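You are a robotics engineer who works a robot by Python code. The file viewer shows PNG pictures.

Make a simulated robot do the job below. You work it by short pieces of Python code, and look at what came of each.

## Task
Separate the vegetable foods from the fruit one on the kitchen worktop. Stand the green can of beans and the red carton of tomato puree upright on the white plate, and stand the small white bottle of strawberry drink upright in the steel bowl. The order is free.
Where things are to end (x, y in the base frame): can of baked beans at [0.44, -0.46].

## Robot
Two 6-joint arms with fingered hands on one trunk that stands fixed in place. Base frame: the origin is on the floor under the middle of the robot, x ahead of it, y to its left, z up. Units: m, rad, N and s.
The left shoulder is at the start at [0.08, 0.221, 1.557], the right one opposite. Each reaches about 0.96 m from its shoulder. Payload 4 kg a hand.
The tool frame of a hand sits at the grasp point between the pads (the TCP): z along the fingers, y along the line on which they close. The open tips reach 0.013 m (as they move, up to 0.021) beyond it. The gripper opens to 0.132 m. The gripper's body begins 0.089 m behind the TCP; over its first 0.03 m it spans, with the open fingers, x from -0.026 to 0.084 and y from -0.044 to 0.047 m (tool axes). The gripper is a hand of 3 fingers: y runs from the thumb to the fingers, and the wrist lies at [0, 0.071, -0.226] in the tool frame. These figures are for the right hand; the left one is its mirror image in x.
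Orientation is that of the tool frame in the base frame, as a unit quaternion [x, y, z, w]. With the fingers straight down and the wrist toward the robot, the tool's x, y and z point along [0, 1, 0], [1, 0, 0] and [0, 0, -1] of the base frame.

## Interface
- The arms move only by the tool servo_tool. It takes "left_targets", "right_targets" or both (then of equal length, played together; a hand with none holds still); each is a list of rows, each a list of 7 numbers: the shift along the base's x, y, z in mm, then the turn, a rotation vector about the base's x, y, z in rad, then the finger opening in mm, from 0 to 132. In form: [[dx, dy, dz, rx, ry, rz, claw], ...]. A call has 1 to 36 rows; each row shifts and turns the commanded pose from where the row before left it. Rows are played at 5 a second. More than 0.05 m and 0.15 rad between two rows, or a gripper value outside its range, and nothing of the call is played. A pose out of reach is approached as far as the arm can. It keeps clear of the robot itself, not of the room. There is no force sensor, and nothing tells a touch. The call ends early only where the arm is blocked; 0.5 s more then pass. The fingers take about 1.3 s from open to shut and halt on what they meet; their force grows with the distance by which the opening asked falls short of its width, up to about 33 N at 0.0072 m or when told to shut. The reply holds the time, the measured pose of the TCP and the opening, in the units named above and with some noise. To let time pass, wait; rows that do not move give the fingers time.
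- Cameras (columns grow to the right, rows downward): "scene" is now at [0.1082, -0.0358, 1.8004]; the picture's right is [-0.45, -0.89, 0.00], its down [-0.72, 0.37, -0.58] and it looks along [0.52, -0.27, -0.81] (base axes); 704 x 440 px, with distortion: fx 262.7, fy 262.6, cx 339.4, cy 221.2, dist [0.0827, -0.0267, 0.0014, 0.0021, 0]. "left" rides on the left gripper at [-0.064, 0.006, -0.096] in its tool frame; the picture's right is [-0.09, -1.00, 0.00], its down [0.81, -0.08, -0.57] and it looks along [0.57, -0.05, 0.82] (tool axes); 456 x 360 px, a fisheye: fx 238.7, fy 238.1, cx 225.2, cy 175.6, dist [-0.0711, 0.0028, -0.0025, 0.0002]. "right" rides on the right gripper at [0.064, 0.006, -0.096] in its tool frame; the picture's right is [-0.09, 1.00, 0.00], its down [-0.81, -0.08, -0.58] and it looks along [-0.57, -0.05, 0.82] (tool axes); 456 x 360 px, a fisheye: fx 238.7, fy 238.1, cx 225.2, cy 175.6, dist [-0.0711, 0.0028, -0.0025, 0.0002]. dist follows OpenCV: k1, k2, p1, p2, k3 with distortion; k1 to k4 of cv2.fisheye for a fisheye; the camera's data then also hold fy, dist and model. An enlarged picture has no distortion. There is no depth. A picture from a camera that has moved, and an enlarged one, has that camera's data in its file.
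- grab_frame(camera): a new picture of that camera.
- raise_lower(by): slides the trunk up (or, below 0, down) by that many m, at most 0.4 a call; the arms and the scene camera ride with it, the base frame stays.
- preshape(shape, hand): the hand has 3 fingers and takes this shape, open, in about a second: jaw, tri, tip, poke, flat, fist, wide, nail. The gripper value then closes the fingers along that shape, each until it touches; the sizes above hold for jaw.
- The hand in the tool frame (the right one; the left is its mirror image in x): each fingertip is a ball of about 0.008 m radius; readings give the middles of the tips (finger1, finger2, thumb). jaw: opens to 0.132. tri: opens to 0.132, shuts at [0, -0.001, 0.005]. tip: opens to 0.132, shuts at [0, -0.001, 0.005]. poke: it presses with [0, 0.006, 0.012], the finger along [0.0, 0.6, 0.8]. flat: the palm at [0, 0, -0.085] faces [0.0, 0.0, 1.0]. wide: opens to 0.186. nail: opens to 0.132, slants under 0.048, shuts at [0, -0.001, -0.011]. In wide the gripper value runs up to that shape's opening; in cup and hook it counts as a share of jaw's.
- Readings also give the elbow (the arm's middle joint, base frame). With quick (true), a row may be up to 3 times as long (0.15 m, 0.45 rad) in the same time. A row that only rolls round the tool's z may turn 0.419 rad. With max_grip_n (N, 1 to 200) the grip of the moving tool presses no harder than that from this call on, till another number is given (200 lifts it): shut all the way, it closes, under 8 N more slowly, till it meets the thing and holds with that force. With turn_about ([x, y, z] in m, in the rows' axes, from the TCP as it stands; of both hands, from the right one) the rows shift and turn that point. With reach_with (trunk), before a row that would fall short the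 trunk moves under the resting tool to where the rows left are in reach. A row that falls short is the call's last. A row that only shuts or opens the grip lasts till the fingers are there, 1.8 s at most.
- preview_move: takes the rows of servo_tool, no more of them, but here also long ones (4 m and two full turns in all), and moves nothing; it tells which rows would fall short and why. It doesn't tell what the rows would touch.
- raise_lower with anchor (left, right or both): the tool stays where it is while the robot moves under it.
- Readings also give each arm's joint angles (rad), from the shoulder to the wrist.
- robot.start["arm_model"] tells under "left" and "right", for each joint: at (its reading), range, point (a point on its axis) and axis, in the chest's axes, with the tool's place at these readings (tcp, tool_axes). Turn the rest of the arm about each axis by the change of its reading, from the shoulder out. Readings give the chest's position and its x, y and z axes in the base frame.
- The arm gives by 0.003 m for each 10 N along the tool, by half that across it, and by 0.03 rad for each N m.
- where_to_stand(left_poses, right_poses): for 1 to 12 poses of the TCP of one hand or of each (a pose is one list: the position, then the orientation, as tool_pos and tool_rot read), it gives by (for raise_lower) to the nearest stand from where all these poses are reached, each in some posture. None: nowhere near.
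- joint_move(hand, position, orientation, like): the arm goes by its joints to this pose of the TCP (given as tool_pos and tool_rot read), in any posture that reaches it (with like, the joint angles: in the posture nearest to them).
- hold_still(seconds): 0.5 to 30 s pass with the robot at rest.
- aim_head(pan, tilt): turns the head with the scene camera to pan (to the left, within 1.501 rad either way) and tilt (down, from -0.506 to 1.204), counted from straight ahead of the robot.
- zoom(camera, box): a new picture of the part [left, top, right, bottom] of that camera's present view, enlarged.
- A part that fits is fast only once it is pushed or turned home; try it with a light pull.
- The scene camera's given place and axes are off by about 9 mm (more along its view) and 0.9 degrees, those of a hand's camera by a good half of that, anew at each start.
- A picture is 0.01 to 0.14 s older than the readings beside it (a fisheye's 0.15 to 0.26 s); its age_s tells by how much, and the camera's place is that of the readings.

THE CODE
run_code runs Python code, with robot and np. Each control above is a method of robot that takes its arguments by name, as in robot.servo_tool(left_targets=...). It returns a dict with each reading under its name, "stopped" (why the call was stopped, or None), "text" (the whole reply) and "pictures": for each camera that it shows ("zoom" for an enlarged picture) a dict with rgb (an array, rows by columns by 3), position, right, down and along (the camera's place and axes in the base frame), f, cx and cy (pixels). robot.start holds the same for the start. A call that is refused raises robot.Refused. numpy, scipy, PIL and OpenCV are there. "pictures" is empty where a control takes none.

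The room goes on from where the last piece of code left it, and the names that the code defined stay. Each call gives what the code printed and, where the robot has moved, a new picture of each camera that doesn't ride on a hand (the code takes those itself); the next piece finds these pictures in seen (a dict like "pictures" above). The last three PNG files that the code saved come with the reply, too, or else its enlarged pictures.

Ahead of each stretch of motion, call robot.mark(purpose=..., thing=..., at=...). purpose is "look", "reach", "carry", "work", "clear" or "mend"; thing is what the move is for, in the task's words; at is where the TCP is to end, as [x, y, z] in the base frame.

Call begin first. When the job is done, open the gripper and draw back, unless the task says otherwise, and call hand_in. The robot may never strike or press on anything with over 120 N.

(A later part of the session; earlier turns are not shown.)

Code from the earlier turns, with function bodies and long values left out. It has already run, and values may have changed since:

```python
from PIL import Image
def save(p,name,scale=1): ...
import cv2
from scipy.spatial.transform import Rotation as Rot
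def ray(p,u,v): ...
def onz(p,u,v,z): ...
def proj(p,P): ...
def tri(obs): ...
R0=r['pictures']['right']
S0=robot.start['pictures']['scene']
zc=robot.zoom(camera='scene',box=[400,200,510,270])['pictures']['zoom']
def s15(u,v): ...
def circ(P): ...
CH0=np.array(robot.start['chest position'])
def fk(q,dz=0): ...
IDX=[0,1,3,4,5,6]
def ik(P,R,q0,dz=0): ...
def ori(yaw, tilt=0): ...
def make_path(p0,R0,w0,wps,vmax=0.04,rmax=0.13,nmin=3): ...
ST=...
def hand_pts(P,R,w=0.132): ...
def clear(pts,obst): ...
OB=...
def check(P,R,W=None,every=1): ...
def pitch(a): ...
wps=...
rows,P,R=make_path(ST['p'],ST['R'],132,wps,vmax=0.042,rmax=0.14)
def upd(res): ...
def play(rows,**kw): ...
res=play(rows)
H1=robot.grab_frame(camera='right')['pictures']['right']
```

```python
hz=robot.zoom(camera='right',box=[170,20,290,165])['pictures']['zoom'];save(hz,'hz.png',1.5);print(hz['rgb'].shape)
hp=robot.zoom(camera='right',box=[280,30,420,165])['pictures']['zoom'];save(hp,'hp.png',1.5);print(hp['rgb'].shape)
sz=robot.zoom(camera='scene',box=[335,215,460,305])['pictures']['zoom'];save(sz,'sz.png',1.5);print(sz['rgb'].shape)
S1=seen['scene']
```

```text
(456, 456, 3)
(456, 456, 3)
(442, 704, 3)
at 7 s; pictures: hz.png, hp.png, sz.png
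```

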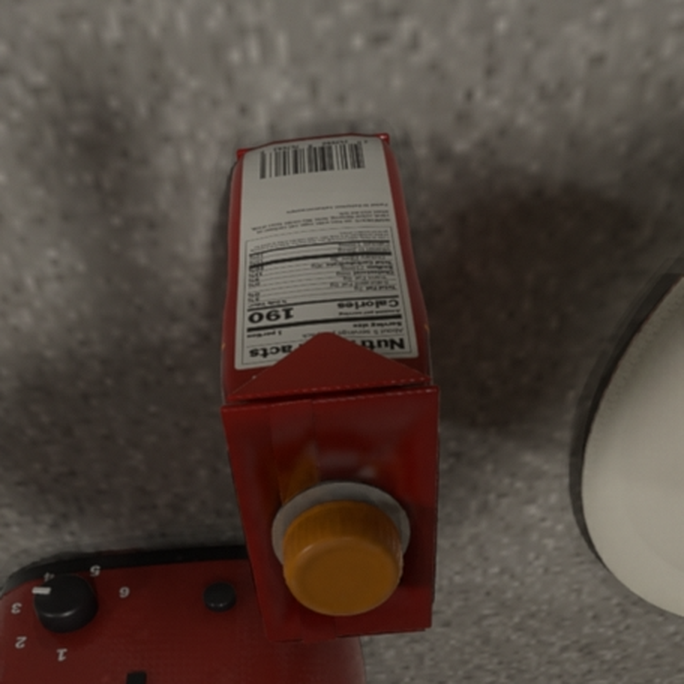

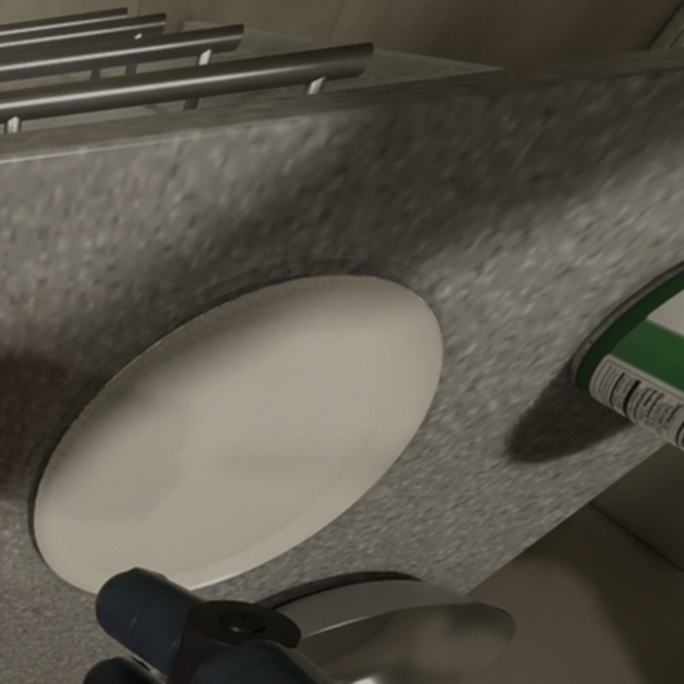

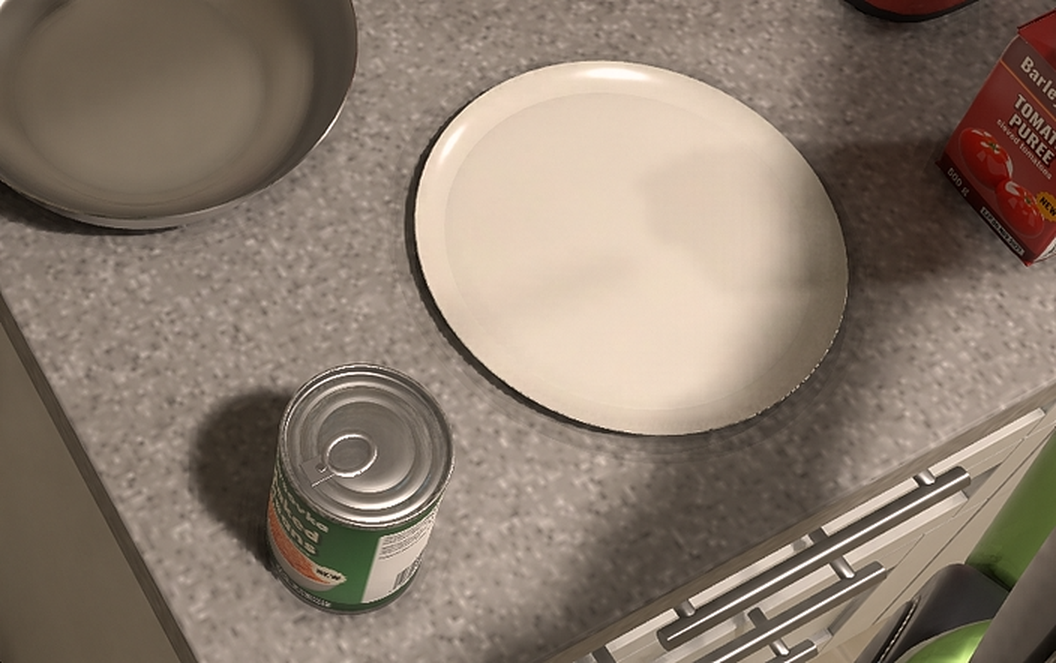

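```python
pairs={'top near +y':((775,328),(439,387)),'top near -y':((858,284),(222,405)),'top far +y':((632,181),(431,629)),'top far -y':((716,141),(268,641)),'bot near +y':((645,484),(388,134)),'bot near -y':((727,443),(237,151)),'cap':((758,208),(342,570))}
for n,(a,b) in pairs.items():
    X,e=tri([(zc,*s15(*a)),(hz,*s15(*b))]);print(n,X,np.round(e,4))
for z in (0.915,0.92,0.925): print('hand bot',z,onz(hz,*s15(388,134),z),onz(hz,*s15(237,151),z))
for z in (1.03,1.035,1.04): print('hand top',z,[onz(hz,*s15(*q),z)[:2] for q in [(439,387),(222,405),(431,629),(268,641)]])
hpl=[(34,515),(50,455),(100,390),(170,334),(250,292),(340,275),(400,284),(435,320),(442,370),(420,432),(370,492),(300,543),(220,581),(75,587),(45,558)]
spl=[(414,225),(425,165),(460,108),(520,72),(590,61),(660,69),(730,97),(795,150),(835,210),(848,280),(835,345),(790,398),(720,431),(650,435),(570,417),(500,382),(445,318)]
for z in (0.925,0.93,0.935,0.94): print(z,circ([onz(hp,*s15(*q),z) for q in hpl]),circ([onz(sz,*s15(*q),z) for q in spl]))
lid=[(279,440),(290,400),(320,372),(360,363),(405,374),(440,406),(454,450),(445,490),(415,520),(375,529),(330,518),(295,488)]
for z in (1.02,1.03,1.04): print('lid',z,circ([onz(sz,*s15(*q),z) for q in lid]))
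print('can base',circ([onz(sz,*s15(*q),0.92) for q in [(266,535),(272,565),(292,594),(320,609),(350,613),(385,606),(410,587)]]))
print('can base hand',circ([onz(hp,*s15(*q),0.92) for q in [(574,385),(573,368),(583,345),(610,317),(645,288),(680,264)]]))
print('flat',circ([onz(sz,*s15(*q),0.925) for q in [(443,225),(455,170),(490,122),(545,97),(600,92),(680,110),(460,295),(510,357),(580,397),(650,409)]]))
```

```text
top near +y [ 0.3296 -0.6792  1.0488] [0.0016 0.0016]
top near -y [ 0.3306 -0.7216  1.0469] [0.0014 0.0014]
top far +y [ 0.4022 -0.6792  1.0482] [0.0009 0.0009]
top far -y [ 0.4028 -0.722   1.0471] [0.0012 0.0012]
bot near +y [ 0.3318 -0.6801  0.9304] [0.0011 0.0011]
bot near -y [ 0.3311 -0.7215  0.9319] [0.0013 0.0013]
cap [ 0.367  -0.7012  1.0599] [0.0003 0.0003]
hand bot 0.915 [ 0.339  -0.6791  0.915 ] [ 0.3391 -0.7233  0.915 ]
hand bot 0.92 [ 0.3371 -0.6795  0.92  ] [ 0.3371 -0.7228  0.92  ]
hand bot 0.925 [ 0.3351 -0.6798  0.925 ] [ 0.3352 -0.7224  0.925 ]
hand top 1.03 [array([ 0.3444, -0.6772]), array([ 0.3437, -0.7249]), array([ 0.4248, -0.6772]), array([ 0.4242, -0.7255])]
hand top 1.035 [array([ 0.3409, -0.6778]), array([ 0.3403, -0.7241]), array([ 0.4189, -0.6779]), array([ 0.4184, -0.7247])]
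hand top 1.04 [array([ 0.3375, -0.6785]), array([ 0.3368, -0.7233]), array([ 0.4131, -0.6785]), array([ 0.4126, -0.7239])]
0.925 (array([ 0.4498, -0.49  ,  0.1165]), np.float64(0.0019294073514270343)) (array([ 0.4386, -0.5106,  0.1113]), np.float64(0.0012559720709609118))
0.93 (array([ 0.4457, -0.4938,  0.1143]), np.float64(0.0018939793798100901)) (array([ 0.4367, -0.5079,  0.1107]), np.float64(0.0012487991863873726))
0.935 (array([ 0.4417, -0.4977,  0.1122]), np.float64(0.0018585514081651267)) (array([ 0.4348, -0.5052,  0.11  ]), np.float64(0.0012416263018268092))
0.94 (array([ 0.4376, -0.5015,  0.1101]), np.float64(0.001823123436624663)) (array([ 0.4329, -0.5025,  0.1094]), np.float64(0.0012344534173762134))
lid 1.02 (array([ 0.3692, -0.2979,  0.038 ]), np.float64(0.0006495019684656447))
lid 1.03 (array([ 0.3658, -0.2946,  0.0376]), np.float64(0.0006411803539156727))
lid 1.04 (array([ 0.3625, -0.2912,  0.0371]), np.float64(0.0006328587394028168))
can base (array([ 0.3673, -0.2971,  0.0372]), np.float64(0.0007647964119303838))
can base hand (array([ 0.3723, -0.2812,  0.039 ]), np.float64(0.0006120302794680385))
flat (array([ 0.4374, -0.5064,  0.0937]), np.float64(0.0017272354235190607))
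at 7 s; pictures: none, as the robot has not moved
```

```python
from PIL import ImageDraw
def tips_world(res): return Rot.from_quat(res['right_tool_rot']).apply(np.array(res['right_fingertips']))+np.array(res['right_tool_pos'])
def overlay(p,pts,name,scale=2,rad=None,gain=1.0):
    im=Image.fromarray(np.clip(p['rgb']*gain,0,255).astype(np.uint8)).resize((int(p['rgb'].shape[1]*scale),int(p['rgb'].shape[0]*scale)),Image.LANCZOS);d=ImageDraw.Draw(im)
    for u,v in proj(p,pts):
        u=(u+.5)*scale-.5;v=(v+.5)*scale-.5;d.ellipse([u-1,v-1,u+1,v+1],fill=(0,255,0))
    im.save(name)
def sphere_outline(p,C,r_=0.008,n=24):
    d=C-np.array(p['position']);d/=np.linalg.norm(d);a=np.cross(d,[0.3,0.5,0.8]);a/=np.linalg.norm(a);b=np.cross(d,a)
    return [C+r_*(np.cos(t)*a+np.sin(t)*b) for t in np.linspace(0,2*np.pi,n,endpoint=False)]
res1=res
f1=robot.zoom(camera='right',box=[295,120,385,210])['pictures']['zoom']
f2=robot.zoom(camera='right',box=[70,150,160,240])['pictures']['zoom']
T=tips_world(res)
overlay(f1,sum([sphere_outline(f1,t) for t in T[:2]],[]),'f1.png',1.5,gain=2)
overlay(f2,sphere_outline(f2,T[2]),'f2.png',1.5,gain=2)
overlay(R0,sum([sphere_outline(R0,t) for t in tips_world(robot.start)],[]),'f0.png',2,gain=2)
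print(proj(f1,T[:2])*1.5,proj(f2,T[2:])*1.5,f1['f'],f2['f'])
```

```text
[[209.6916 199.9759]
 [171.9345 412.6464]] [[463.8925 201.6911]] 823.4 834.0
at 7 s; pictures: f1.png, f2.png, f0.png
```

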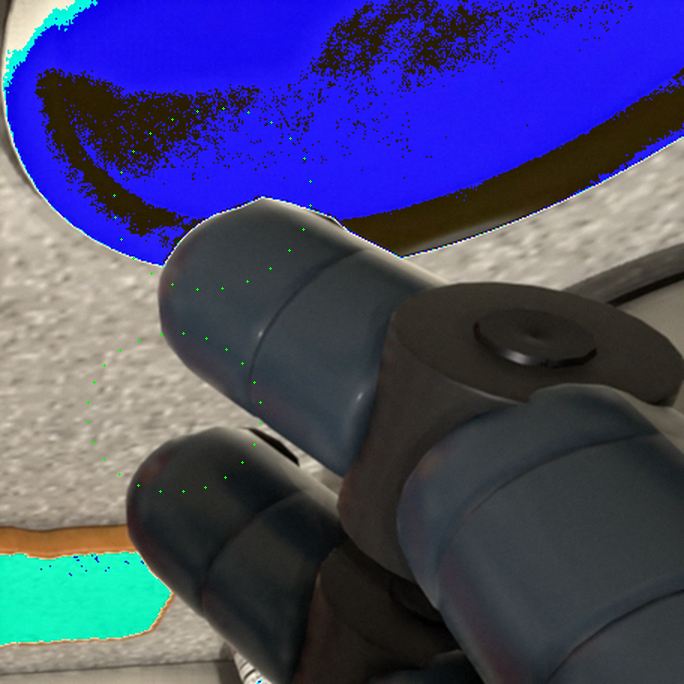

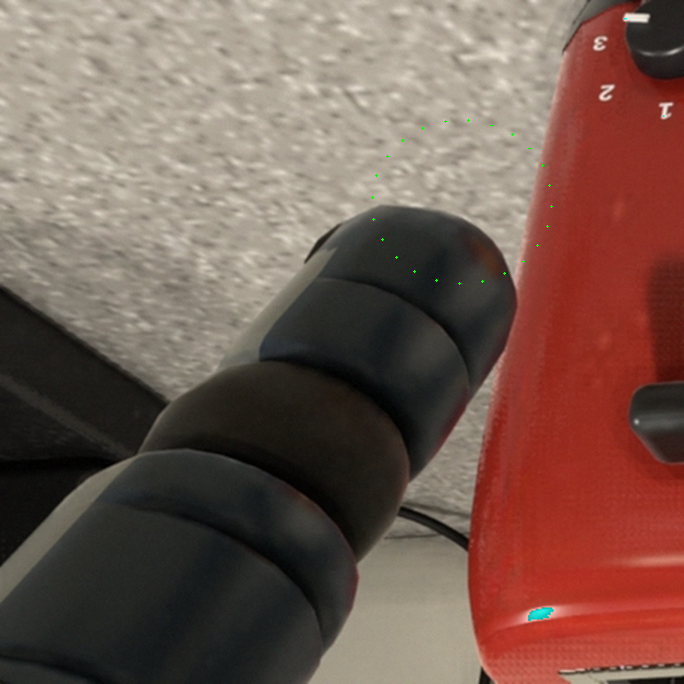

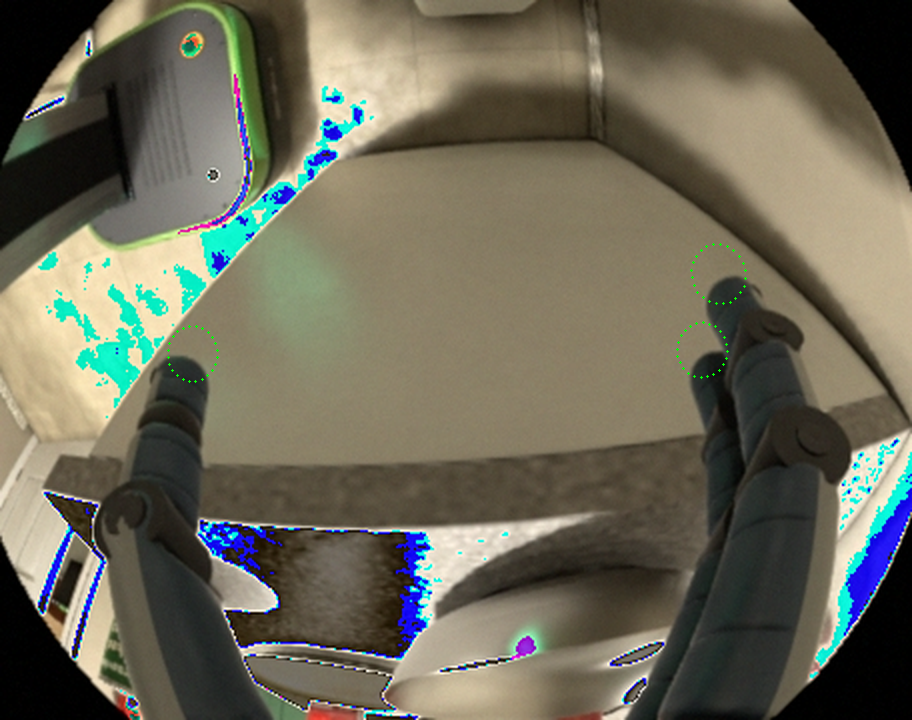

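```python
def overlay(p,pts,name,scale=2,gain=1.0):
    im=Image.fromarray(np.clip(p['rgb'].astype(float)*gain,0,255).astype(np.uint8)).resize((int(p['rgb'].shape[1]*scale),int(p['rgb'].shape[0]*scale)),Image.LANCZOS);d=ImageDraw.Draw(im)
    if len(pts):
      for u,v in proj(p,pts):
        u=(u+.5)*scale-.5;v=(v+.5)*scale-.5;d.ellipse([u-1,v-1,u+1,v+1],fill=(0,255,0))
    im.save(name)
def plan(wps,**kw):
    ST['p']=ST['pm'].copy()
    return make_path(ST['p'],ST['R'],ST['w'],wps,**kw)
rows,P,R=plan([((0.370,-0.701,1.003),ori(90,20),78)],vmax=0.03)
print(len(rows));res=play(rows);res2=res
H2=robot.grab_frame(camera='right')['pictures']['right'];overlay(H2,[],'h2.png',2,1.4)
```

```text
7
t 10.0 stopped None pos [ 0.3691 -0.7     0.9998] cmd [ 0.37  -0.701  1.003] roterr [ 0.002  -0.0006  0.0003] w 0.0772 q [ 1.098  0.206  0.     1.52  -0.068 -0.96  -2.524] dz 0.0005
at 10 s; pictures: scene, h2.png
```

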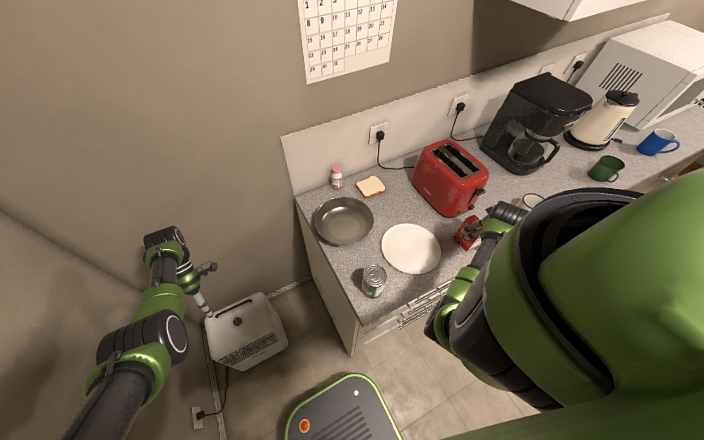

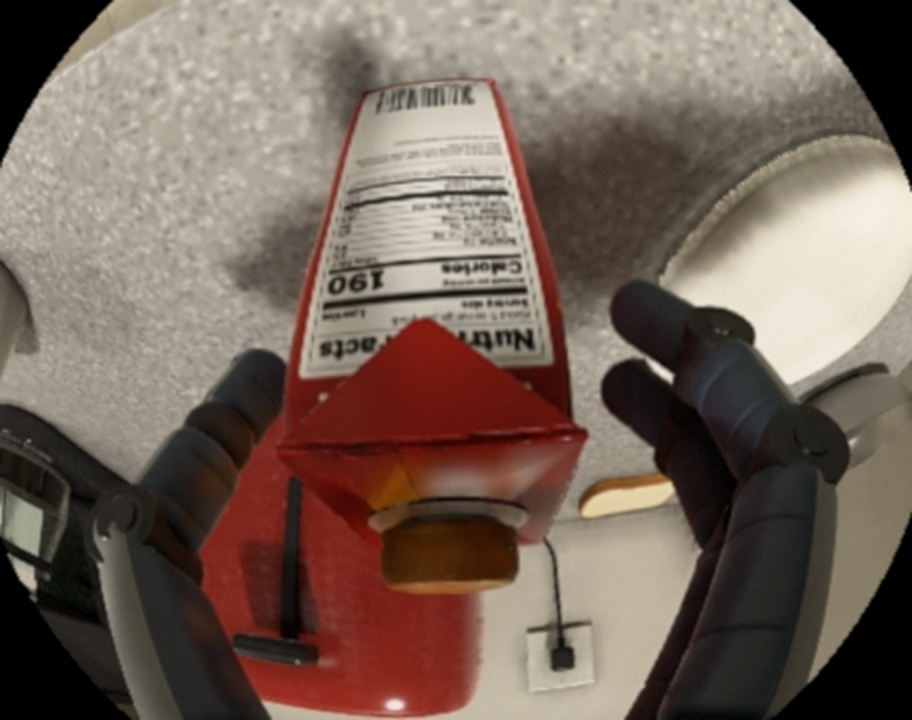

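```python
def s2(u,v): return ((u+.5)/2-.5,(v+.5)/2-.5)
p2={'top near +y':((586,433),(439,387)),'top near -y':((278,451),(222,405)),'bot near +y':((495,79),(388,134)),'bot near -y':((363,92),(237,151)),'flap':((427,318),(324,333))}
for n,(a,b) in p2.items():
    X,e=tri([(H2,*s2(*a)),(hz,*s15(*b))]);print(n,X,np.round(e,4))
print(tri([(H2,*s2(562,657)),(H1,*s2(555,568))]), tri([(S0,380,136),(H1,*s2(555,568))]))
print(H1['position'],H2['position'])
print(robot.hold_still.__doc__)
```

```text
top near +y [ 0.336  -0.6794  1.0424] [0.0007 0.0007]
top near -y [ 0.3343 -0.723   1.0435] [0.0002 0.0002]
bot near +y [ 0.3521 -0.6768  0.8815] [0.0001 0.0001]
bot near -y [ 0.3331 -0.7221  0.9293] [0.0004 0.0004]
flap [ 0.334  -0.7014  1.022 ] [0.0002 0.0002]
(array([ 0.8735, -0.6126,  1.1127]), [np.float64(0.0007040610022909661), np.float64(0.0007040610022907914)]) (array([ 0.8657, -0.6118,  1.1125]), [np.float64(0.0016358814387916944), np.float64(0.001635881438791933)])
[ 0.2292 -0.6992  1.1973] [ 0.2769 -0.6944  1.0685]
None
at 10 s; pictures: none, as the robot has not moved
```

```python
res=play([[0,0,0,0,0,0,0]],max_grip_n=20);res3=res
print(res['right_fingertips'])
H3=robot.grab_frame(camera='right')['pictures']['right'];overlay(H3,[],'h3.png',2,1.4)
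```

```text
t 12.6 stopped None pos [ 0.3688 -0.7004  0.9995] cmd [ 0.37  -0.701  1.003] roterr [ 0.0039 -0.0006  0.0007] w 0.0426 q [ 1.1    0.206  0.     1.52  -0.066 -0.962 -2.525] dz -0.0009
[[0.0123, 0.0292, 0.0049], [-0.0121, 0.0289, 0.0051], [-0.0001, -0.0298, 0.0033]]
at 13 s; pictures: scene, h3.png
```

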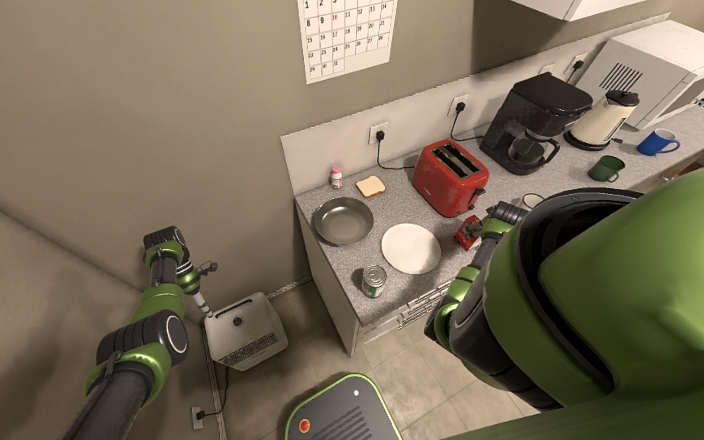

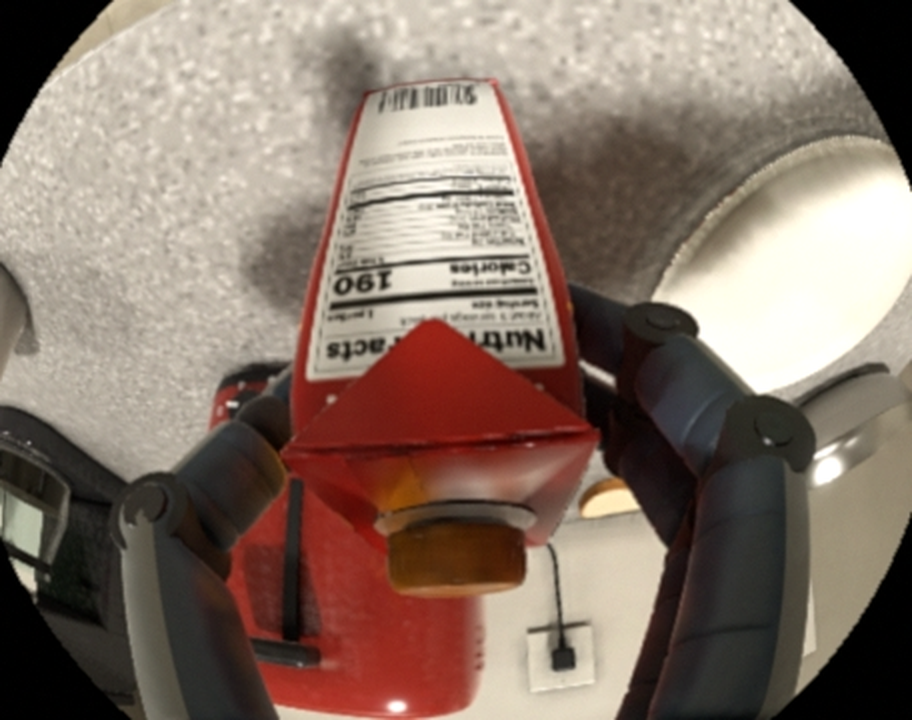

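```python
ZPICK=ST['pm'][2]
robot.mark(purpose='carry',thing='red carton of tomato puree',at=[0.436,-0.554,ZPICK+0.005])
Rg=ST['R']
rows,P,R=plan([((0.370,-0.697,1.035),Rg,0),((0.40,-0.625,1.058),Rg,0),((0.435,-0.554,1.032),Rg,0)],vmax=0.028)
print(len(rows));res=play(rows);res4=res
H4=robot.grab_frame(camera='right')['pictures']['right'];overlay(H4,[],'h4.png',2,1.2)
sz4=robot.zoom(camera='scene',box=[360,195,480,285])['pictures']['zoom'];save(sz4,'sz4.png',1.5)
```

```text
10
t 15.8 stopped None pos [ 0.4374 -0.553   1.0318] cmd [ 0.435 -0.554  1.032] roterr [0.002  0.0013 0.0003] w 0.0426 q [ 0.756  0.01   0.     1.855 -0.318 -1.162 -2.178] dz -0.0009
at 16 s; pictures: scene, h4.png, sz4.png
```

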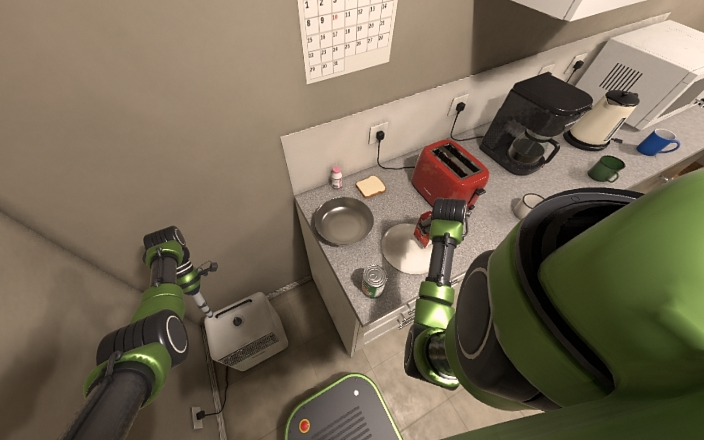

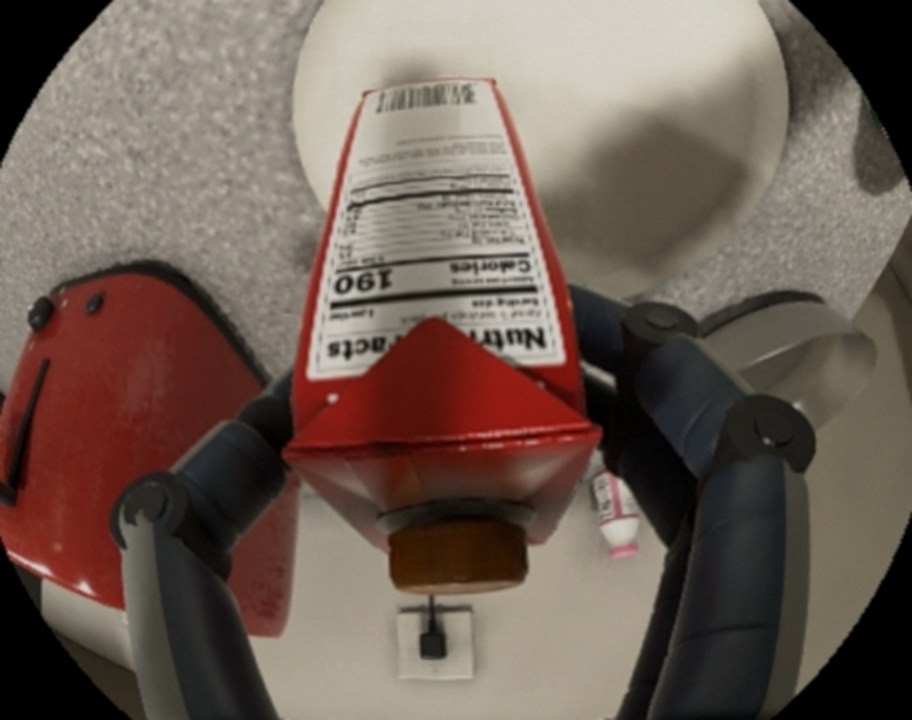

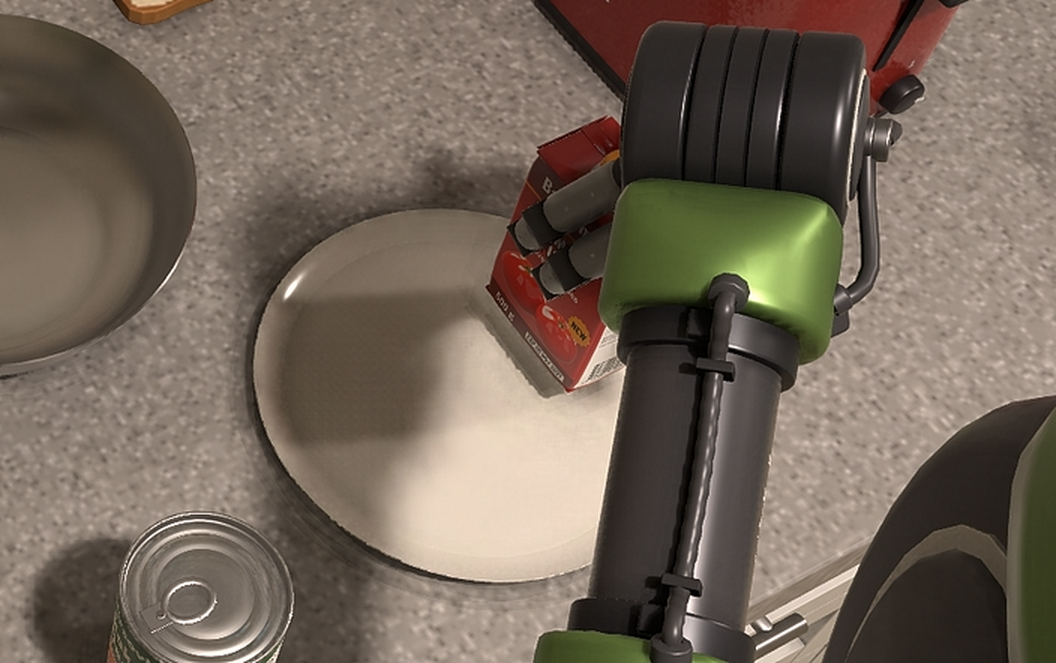

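```python
pl4=[(322,3),(300,50),(292,110),(300,165),(322,215),(660,298),(710,268),(755,220),(782,160),(789,100),(780,45),(760,3)]
pl3=[(662,298),(680,250),(720,202),(770,162),(830,138),(880,140),(790,387),(840,357),(880,320)]
for z in (0.925,0.93,0.935,0.94,0.945):
    print(z,circ([onz(H4,*s2(*q),z) for q in pl4])[0],circ([onz(H3,*s2(*q),z) for q in pl3])[0],circ([onz(hp,*s15(*q),z) for q in hpl])[0])
# worktop height by warping hand pictures to the plane
def ortho(p,z,x0,x1,y0,y1,res_=0.001):
    xs=np.arange(x0,x1,res_);ys=np.arange(y0,y1,res_);X,Y=np.meshgrid(xs,ys,indexing='ij')
    uv=proj(p,np.stack([X.ravel(),Y.ravel(),np.full(X.size,z)],1)).reshape(*X.shape,2).astype(np.float32)
    g=cv2.cvtColor(p['rgb'],cv2.COLOR_RGB2GRAY).astype(np.float32)
    return cv2.remap(g,uv[...,0],uv[...,1],cv2.INTER_LINEAR)
def hpf(a): return cv2.GaussianBlur(a,(0,0),1)-cv2.GaussianBlur(a,(0,0),5)
def best(pa,pb,box,zs):
    for z in zs:
        a=hpf(ortho(pa,z,*box));b=hpf(ortho(pb,z,box[0]-.015,box[1]+.015,box[2]-.015,box[3]+.015))
        m=cv2.matchTemplate(b,a,cv2.TM_CCOEFF_NORMED);i,j=np.unravel_index(m.argmax(),m.shape);print(z,round(m.max(),2),i-15,j-15)
best(H1,H3,(0.30,0.36,-0.84,-0.76),(0.915,0.92,0.925,0.93));print()
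best(H1,H4,(0.39,0.46,-0.67,-0.63),(0.915,0.92,0.925,0.93));print()
best(H1,H3,(0.30,0.38,-0.665,-0.61),(0.915,0.92,0.925,0.93))
```

```text
0.925 [ 0.4535 -0.4978  0.1214] [ 0.4551 -0.483   0.1217] [ 0.4498 -0.49    0.1165]
0.93 [ 0.4505 -0.4992  0.1179] [ 0.4489 -0.4904  0.1174] [ 0.4457 -0.4938  0.1143]
0.935 [ 0.4474 -0.5006  0.1145] [ 0.4427 -0.4978  0.1132] [ 0.4417 -0.4977  0.1122]
0.94 [ 0.4443 -0.502   0.1111] [ 0.4364 -0.5052  0.1089] [ 0.4376 -0.5015  0.1101]
0.945 [ 0.4413 -0.5035  0.1076] [ 0.4302 -0.5126  0.1047] [ 0.4336 -0.5054  0.1079]
0.915 0.9 0 -2
0.92 0.93 0 -1
0.925 0.93 0 1
0.93 0.86 0 3

0.915 0.47 -1 -6
0.92 0.49 0 -2
0.925 0.51 1 1
0.93 0.49 2 5

0.915 0.26 0 0
0.92 0.29 1 0
0.925 0.35 1 -1
0.93 0.38 0 -2
at 16 s; pictures: none, as the robot has not moved
```

```python
ST['p']=ST['pm'].copy()
d=(ZPICK+0.004-ST['pm'][2])*1000
rows=[[0,0,d*f,0,0,0,0] for f in (0.25,0.32,0.22,0.13,0.08)]
res=play(rows);res5=res
H5=robot.grab_frame(camera='right')['pictures']['right'];overlay(H5,[],'h5.png',2,1.2)
sz5=robot.zoom(camera='scene',box=[385,210,465,270])['pictures']['zoom'];save(sz5,'sz5.png',1.5)
```

```text
t 17.1 stopped None pos [ 0.4373 -0.5541  1.0067] cmd [ 0.4374 -0.553   1.0035] roterr [ 0.0003 -0.0006 -0.002 ] w 0.0426 q [ 0.759  0.003  0.     1.789 -0.325 -1.089 -2.155] dz -0.0008
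at 17 s; pictures: scene, h5.png, sz5.png
```

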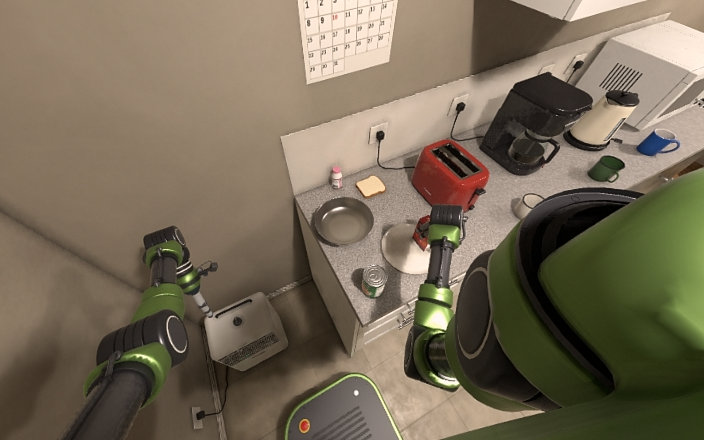

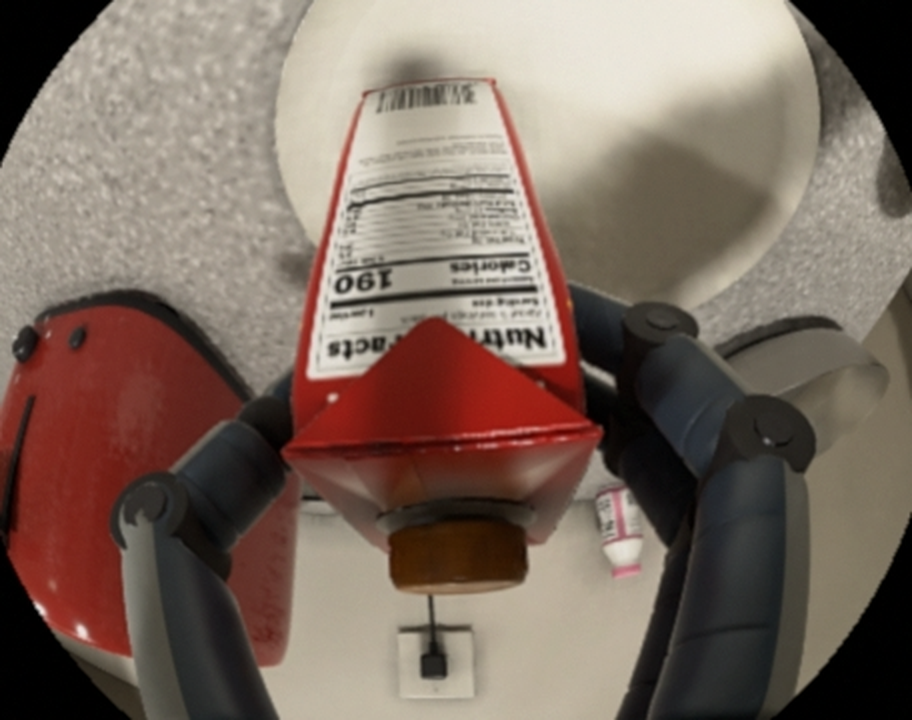

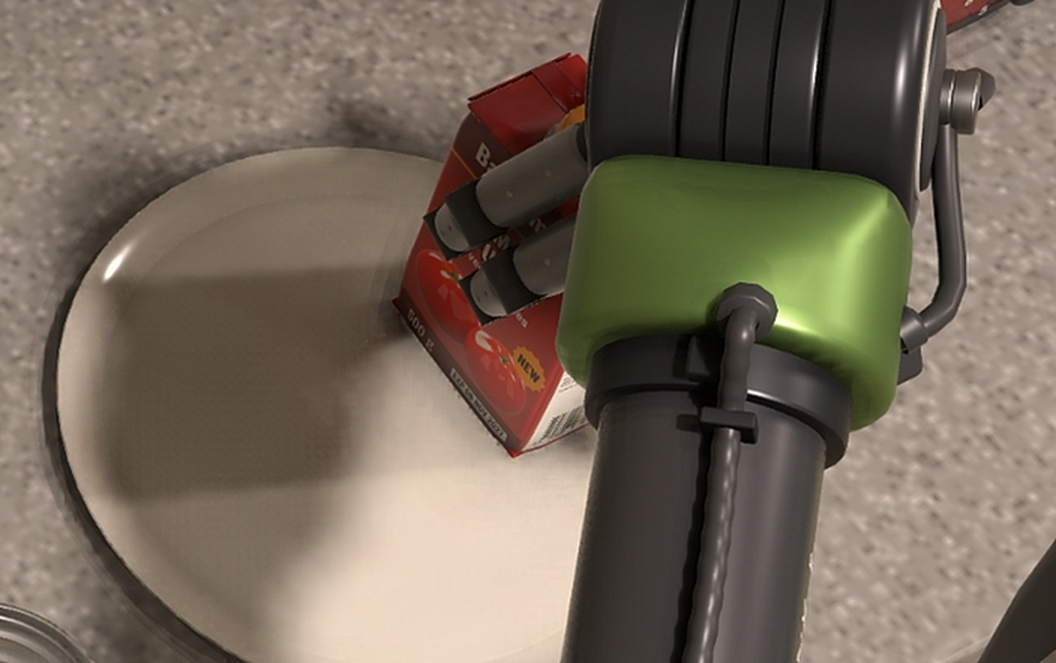

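```python
OB['carton']=('box',(0.40,-0.576,0.92),(0.475,-0.531,1.065));OB['can']=('cyl',0.367,-0.293,0.038,1.035)
ST_w=ST['w'];ST['w']=80
rows,P,R=plan([((0.413,-0.554,1.075),ori(90,20),84),((0.388,-0.49,1.118),ori(88,22),100),((0.352,-0.292,1.09),ori(80,25),115)],vmax=0.04)
ST['w']=ST_w
print(len(rows));check(P,R,[x[6] for x in rows])
rows_all=[[0,0,0,0,0,0,80]]+rows
print(robot.preview_move(right_targets=rows_all)['text'])
```

```text
11
[ 0.4373 -0.5541  1.0067] [ 0.7547  0.009   1.7787 -0.3317 -1.0912 -2.1507] 0.0 carton 0.026
[ 0.4327 -0.5541  1.0214] [ 0.7629  0.0053  1.8259 -0.3191 -1.1298 -2.1747] 0.0 carton 0.026
[ 0.4238 -0.5541  1.0482] [ 0.7794  0.0019  1.909  -0.2974 -1.2011 -2.2174] 0.0 carton 0.027
[ 0.4108 -0.5532  1.0797] [ 0.8028 -0.0003  2.0068 -0.2724 -1.2865 -2.267 ] 0.0 carton 0.03
[ 0.3977 -0.5248  1.1069] [ 0.7746 -0.0572  2.1491 -0.2871 -1.369  -2.2445] 0.0 carton 0.038
[ 0.3868 -0.4857  1.118 ] [ 0.7067 -0.1454  2.2674 -0.336  -1.4098 -2.1683] 0.0 carton 0.051
[ 0.3778 -0.4506  1.1177] [ 0.6247 -0.2326  2.341  -0.3984 -1.4205 -2.0719] 0.0 carton 0.058
[ 0.3695 -0.4139  1.116 ] [ 0.5122 -0.3195  2.401  -0.4801 -1.4385 -1.9448] 0.0 can 0.074
[ 0.3622 -0.3753  1.1116] [ 0.359  -0.3997  2.4404 -0.581  -1.4762 -1.7793] 0.0 can 0.067
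[ 0.3563 -0.3347  1.1034] [ 0.1591 -0.4615  2.4511 -0.6909 -1.5522 -1.5762] 0.0 can 0.059
[ 0.3532 -0.3065  1.0951] [ 0.0036 -0.4848  2.4382 -0.7575 -1.6298 -1.4271] 0.0 can 0.053
[ 0.352 -0.292  1.09 ] [-0.0779 -0.4895  2.425  -0.7856 -1.6758 -1.3512] 0.0 can 0.055
every row is in reach
right fingertips at the last pose, as now bent (base frame): [[0.348, -0.262, 1.078], [0.369, -0.266, 1.088], [0.348, -0.321, 1.085]]
at 17 s; pictures: scene
```

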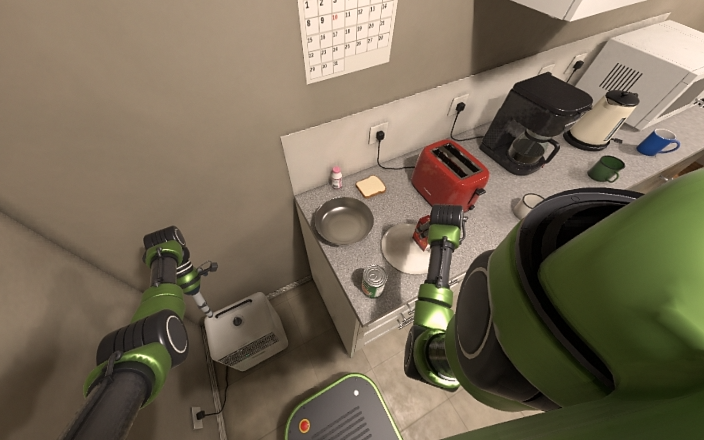

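```python
robot.mark(purpose='clear',thing='red carton of tomato puree',at=[0.437,-0.554,1.005])
res=play([[0,0,0,0,0,0,80]])
robot.mark(purpose='reach',thing='green can of beans',at=[0.367,-0.293,0.991])
rows,P,R=plan([((0.413,-0.554,1.075),ori(90,20),84),((0.388,-0.49,1.118),ori(88,22),100),((0.352,-0.292,1.09),ori(80,25),115)],vmax=0.04)
res=play(rows);res6=res
H6=robot.grab_frame(camera='right')['pictures']['right'];overlay(H6,[],'h6.png',2,1.2)
sz6=robot.zoom(camera='scene',box=[360,195,480,285])['pictures']['zoom'];save(sz6,'sz6.png',1.5)
```

```text
t 18.4 stopped None pos [ 0.4373 -0.5547  1.0047] cmd [ 0.4373 -0.5541  1.0067] roterr [ 0.0003 -0.0006 -0.002 ] w 0.0786 q [ 0.759  0.003  0.     1.78  -0.328 -1.084 -2.152] dz -0.0007
t 21.9 stopped None pos [ 0.3519 -0.2914  1.0894] cmd [ 0.352 -0.292  1.09 ] roterr [-0.0006  0.0014  0.0021] w 0.115 q [-0.082 -0.494  0.     2.428 -0.787 -1.674 -1.349] dz 0.0001
at 22 s; pictures: scene, h6.png, sz6.png
```

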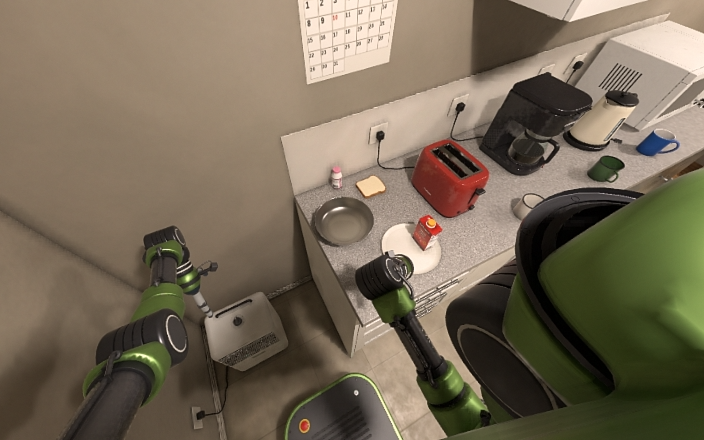

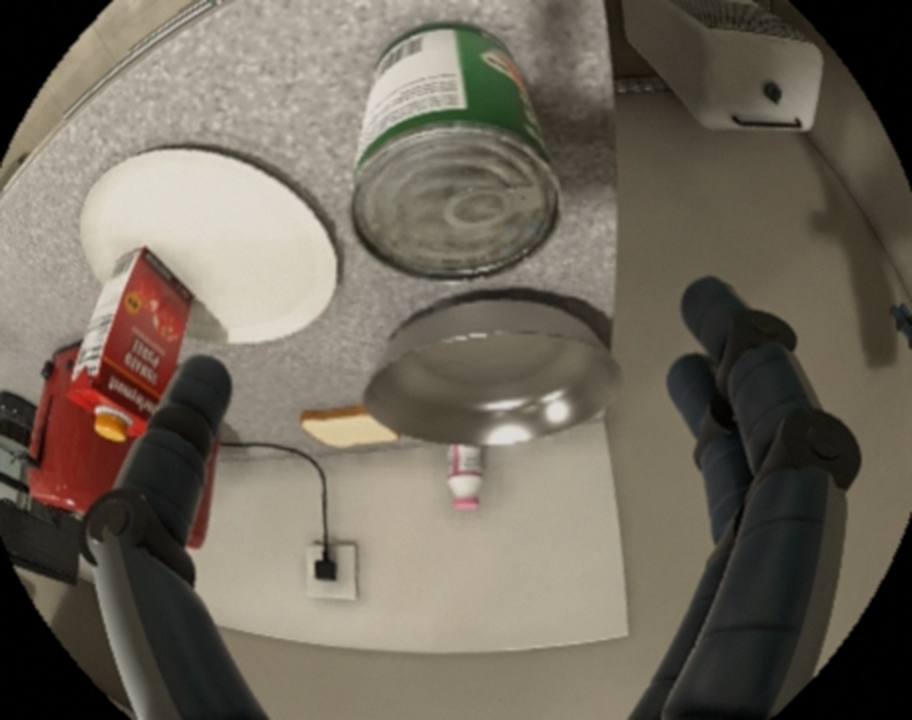

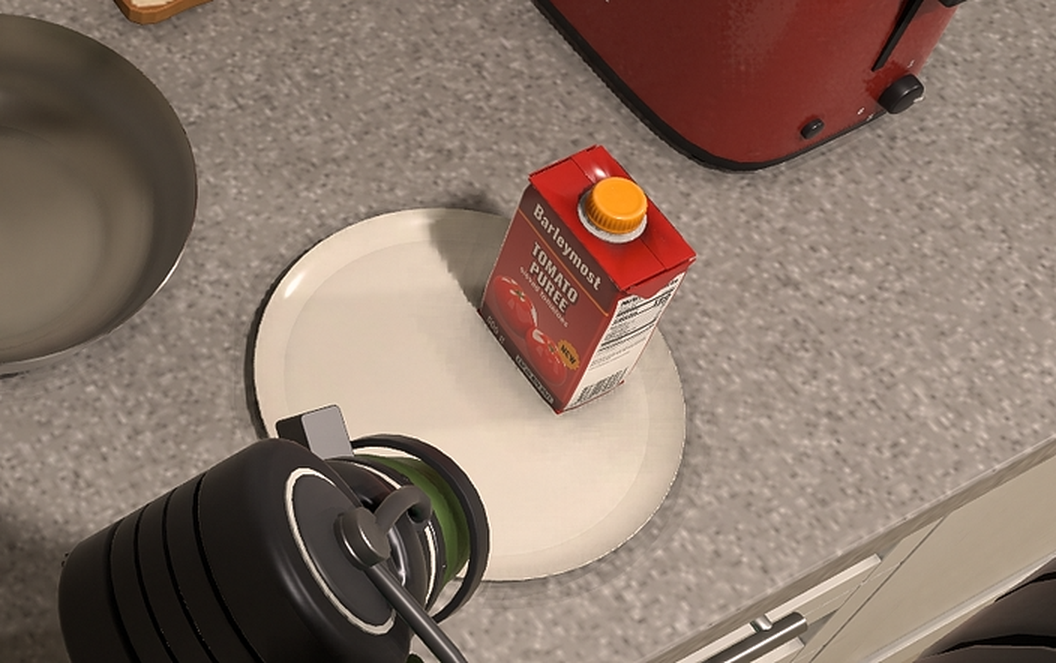

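```python
lid6=[(352,215),(360,175),(390,143),(440,124),(490,125),(535,152),(558,195),(553,232),(520,265),(460,279),(405,272),(368,246)]
for z in (1.025,1.03,1.035,1.04): print('lid',z,circ([onz(H6,*s2(*q),z) for q in lid6]))
print('base',circ([onz(H6,*s2(*q),0.923) for q in [(385,50),(400,35),(425,24),(455,22),(485,29),(505,47)]]))
pl6=[(80,215),(95,185),(130,158),(180,148),(240,159),(290,190),(325,228),(337,265),(325,310),(290,336),(240,343),(88,260)]
for z in (0.935,0.938,0.941): print('plate',z,circ([onz(H6,*s2(*q),z) for q in pl6]))
print('carton',[onz(H6,*s2(*q),0.93) for q in [(146,248),(194,297)]])
hb=robot.zoom(camera='right',box=[170,135,320,265])['pictures']['zoom'];save(hb,'hb.png',2)
sb=robot.zoom(camera='scene',box=[300,160,400,250])['pictures']['zoom'];save(sb,'sb.png',1.5)
```

```text
lid 1.025 (array([ 0.3719, -0.2906,  0.0382]), np.float64(0.001622237473670976))
lid 1.03 (array([ 0.3673, -0.2897,  0.0366]), np.float64(0.0015572960255440318))
lid 1.035 (array([ 0.3627, -0.2888,  0.0351]), np.float64(0.0014923545778972452))
lid 1.04 (array([ 0.3581, -0.2879,  0.0336]), np.float64(0.001427413129925767))
base (array([ 0.3677, -0.2905,  0.0365]), np.float64(0.0005772372261389214))
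plate 0.935 (array([ 0.4371, -0.4996,  0.11  ]), np.float64(0.0020511340609642714))
plate 0.938 (array([ 0.4345, -0.4964,  0.1085]), np.float64(0.0020225002676125814))
plate 0.941 (array([ 0.432 , -0.4931,  0.107 ]), np.float64(0.001993866474259101))
carton [array([ 0.4041, -0.5336,  0.93  ]), array([ 0.4717, -0.5347,  0.93  ])]
at 22 s; pictures: hb.png, sb.png
```

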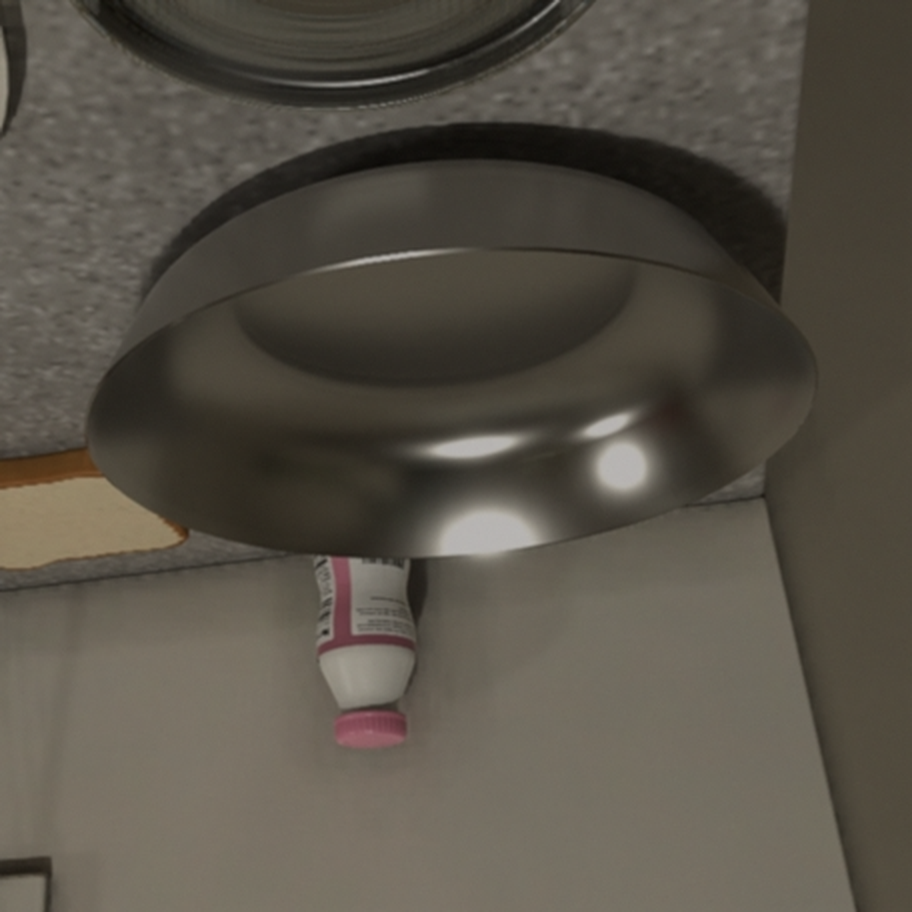

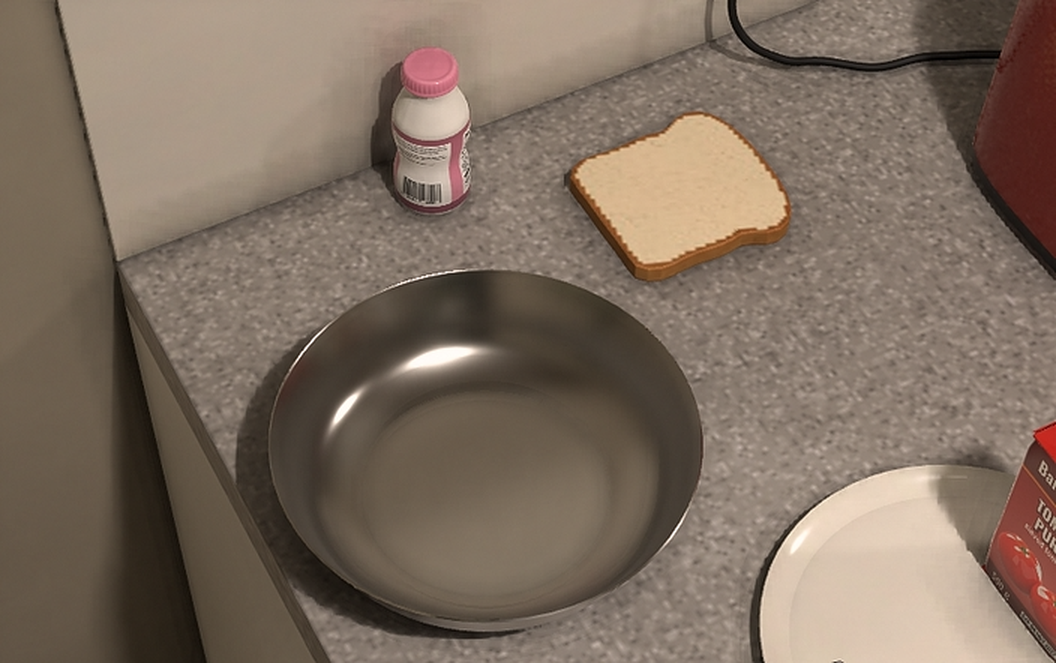

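```python
rows,P,R=plan([((0.360,-0.291,1.04),ori(80,25),113),((0.366,-0.2905,0.99),ori(80,25),108)],vmax=0.03)
print(len(rows));res=play(rows);res7=res
H7=robot.grab_frame(camera='right')['pictures']['right']
def ring(x,y,z,r_,n=40): return [(x+r_*np.cos(t),y+r_*np.sin(t),z) for t in np.linspace(0,2*np.pi,n,endpoint=False)]
overlay(H7,ring(0.3672,-0.290,1.03,0.037)+ring(0.3672,-0.290,0.923,0.037),'h7.png',2,1.2)
rim=[(88,430),(110,370),(170,322),(260,285),(370,258),(480,248),(600,253),(700,275),(780,315),(816,370),(795,440),(720,493),(600,535),(480,554),(370,557),(260,545),(160,512),(105,475)]
srim=[(269,440),(280,390),(320,330),(390,287),(470,269),(550,280),(630,318),(685,375),(703,440),(690,505),(645,568),(580,605),(500,620),(420,613),(340,575),(288,512)]
for z in (0.97,0.975,0.98,0.985,0.99): print(z,circ([onz(hb,*s2(*q),z) for q in rim]),circ([onz(sb,*s15(*q),z) for q in srim]))
print('cap',tri([(hb,*s2(371,737)),(sb,*s15(430,65))]))
print('corner',tri([(hb,*s2(765,496)),(sb,*s15(117,261))]))
print('flat',circ([onz(hb,*s2(*q),0.926) for q in [(235,315),(260,350),(330,380),(420,386),(520,370),(600,328),(635,280)]]))
```

```text
6
t 23.5 stopped None pos [ 0.3647 -0.2875  0.9913] cmd [ 0.366  -0.2905  0.99  ] roterr [-0.0016 -0.0004  0.006 ] w 0.107 q [-0.096 -0.489  0.     2.135 -0.789 -1.48  -1.136] dz 0.0001
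0.97 (array([ 0.6664, -0.3231,  0.1232]), np.float64(0.0020297041136836808)) (array([ 0.6413, -0.3298,  0.1152]), np.float64(0.0012613951888375552))
0.975 (array([ 0.655 , -0.3216,  0.1198]), np.float64(0.001973292104462468)) (array([ 0.6381, -0.3281,  0.1146]), np.float64(0.0012538009975891912))
0.98 (array([ 0.6437, -0.3201,  0.1164]), np.float64(0.001916880095738871)) (array([ 0.6348, -0.3263,  0.1139]), np.float64(0.001246206805873909))
0.985 (array([ 0.6323, -0.3185,  0.1129]), np.float64(0.0018604680866060042)) (array([ 0.6316, -0.3245,  0.1132]), np.float64(0.0012386126145474963))
0.99 (array([ 0.6209, -0.317 ,  0.1095]), np.float64(0.001804056077980315)) (array([ 0.6284, -0.3228,  0.1125]), np.float64(0.0012310184228778304))
cap (array([ 0.85  , -0.3987,  1.0294]), [np.float64(0.0026834025898656586), np.float64(0.0026834025898659227)])
corner (array([ 0.8794, -0.2047,  0.9291]), [np.float64(0.0025433148191820283), np.float64(0.002543314819182082)])
flat (array([ 0.644 , -0.322 ,  0.0695]), np.float64(0.0007678595630142837))
at 24 s; pictures: scene, h7.png
```

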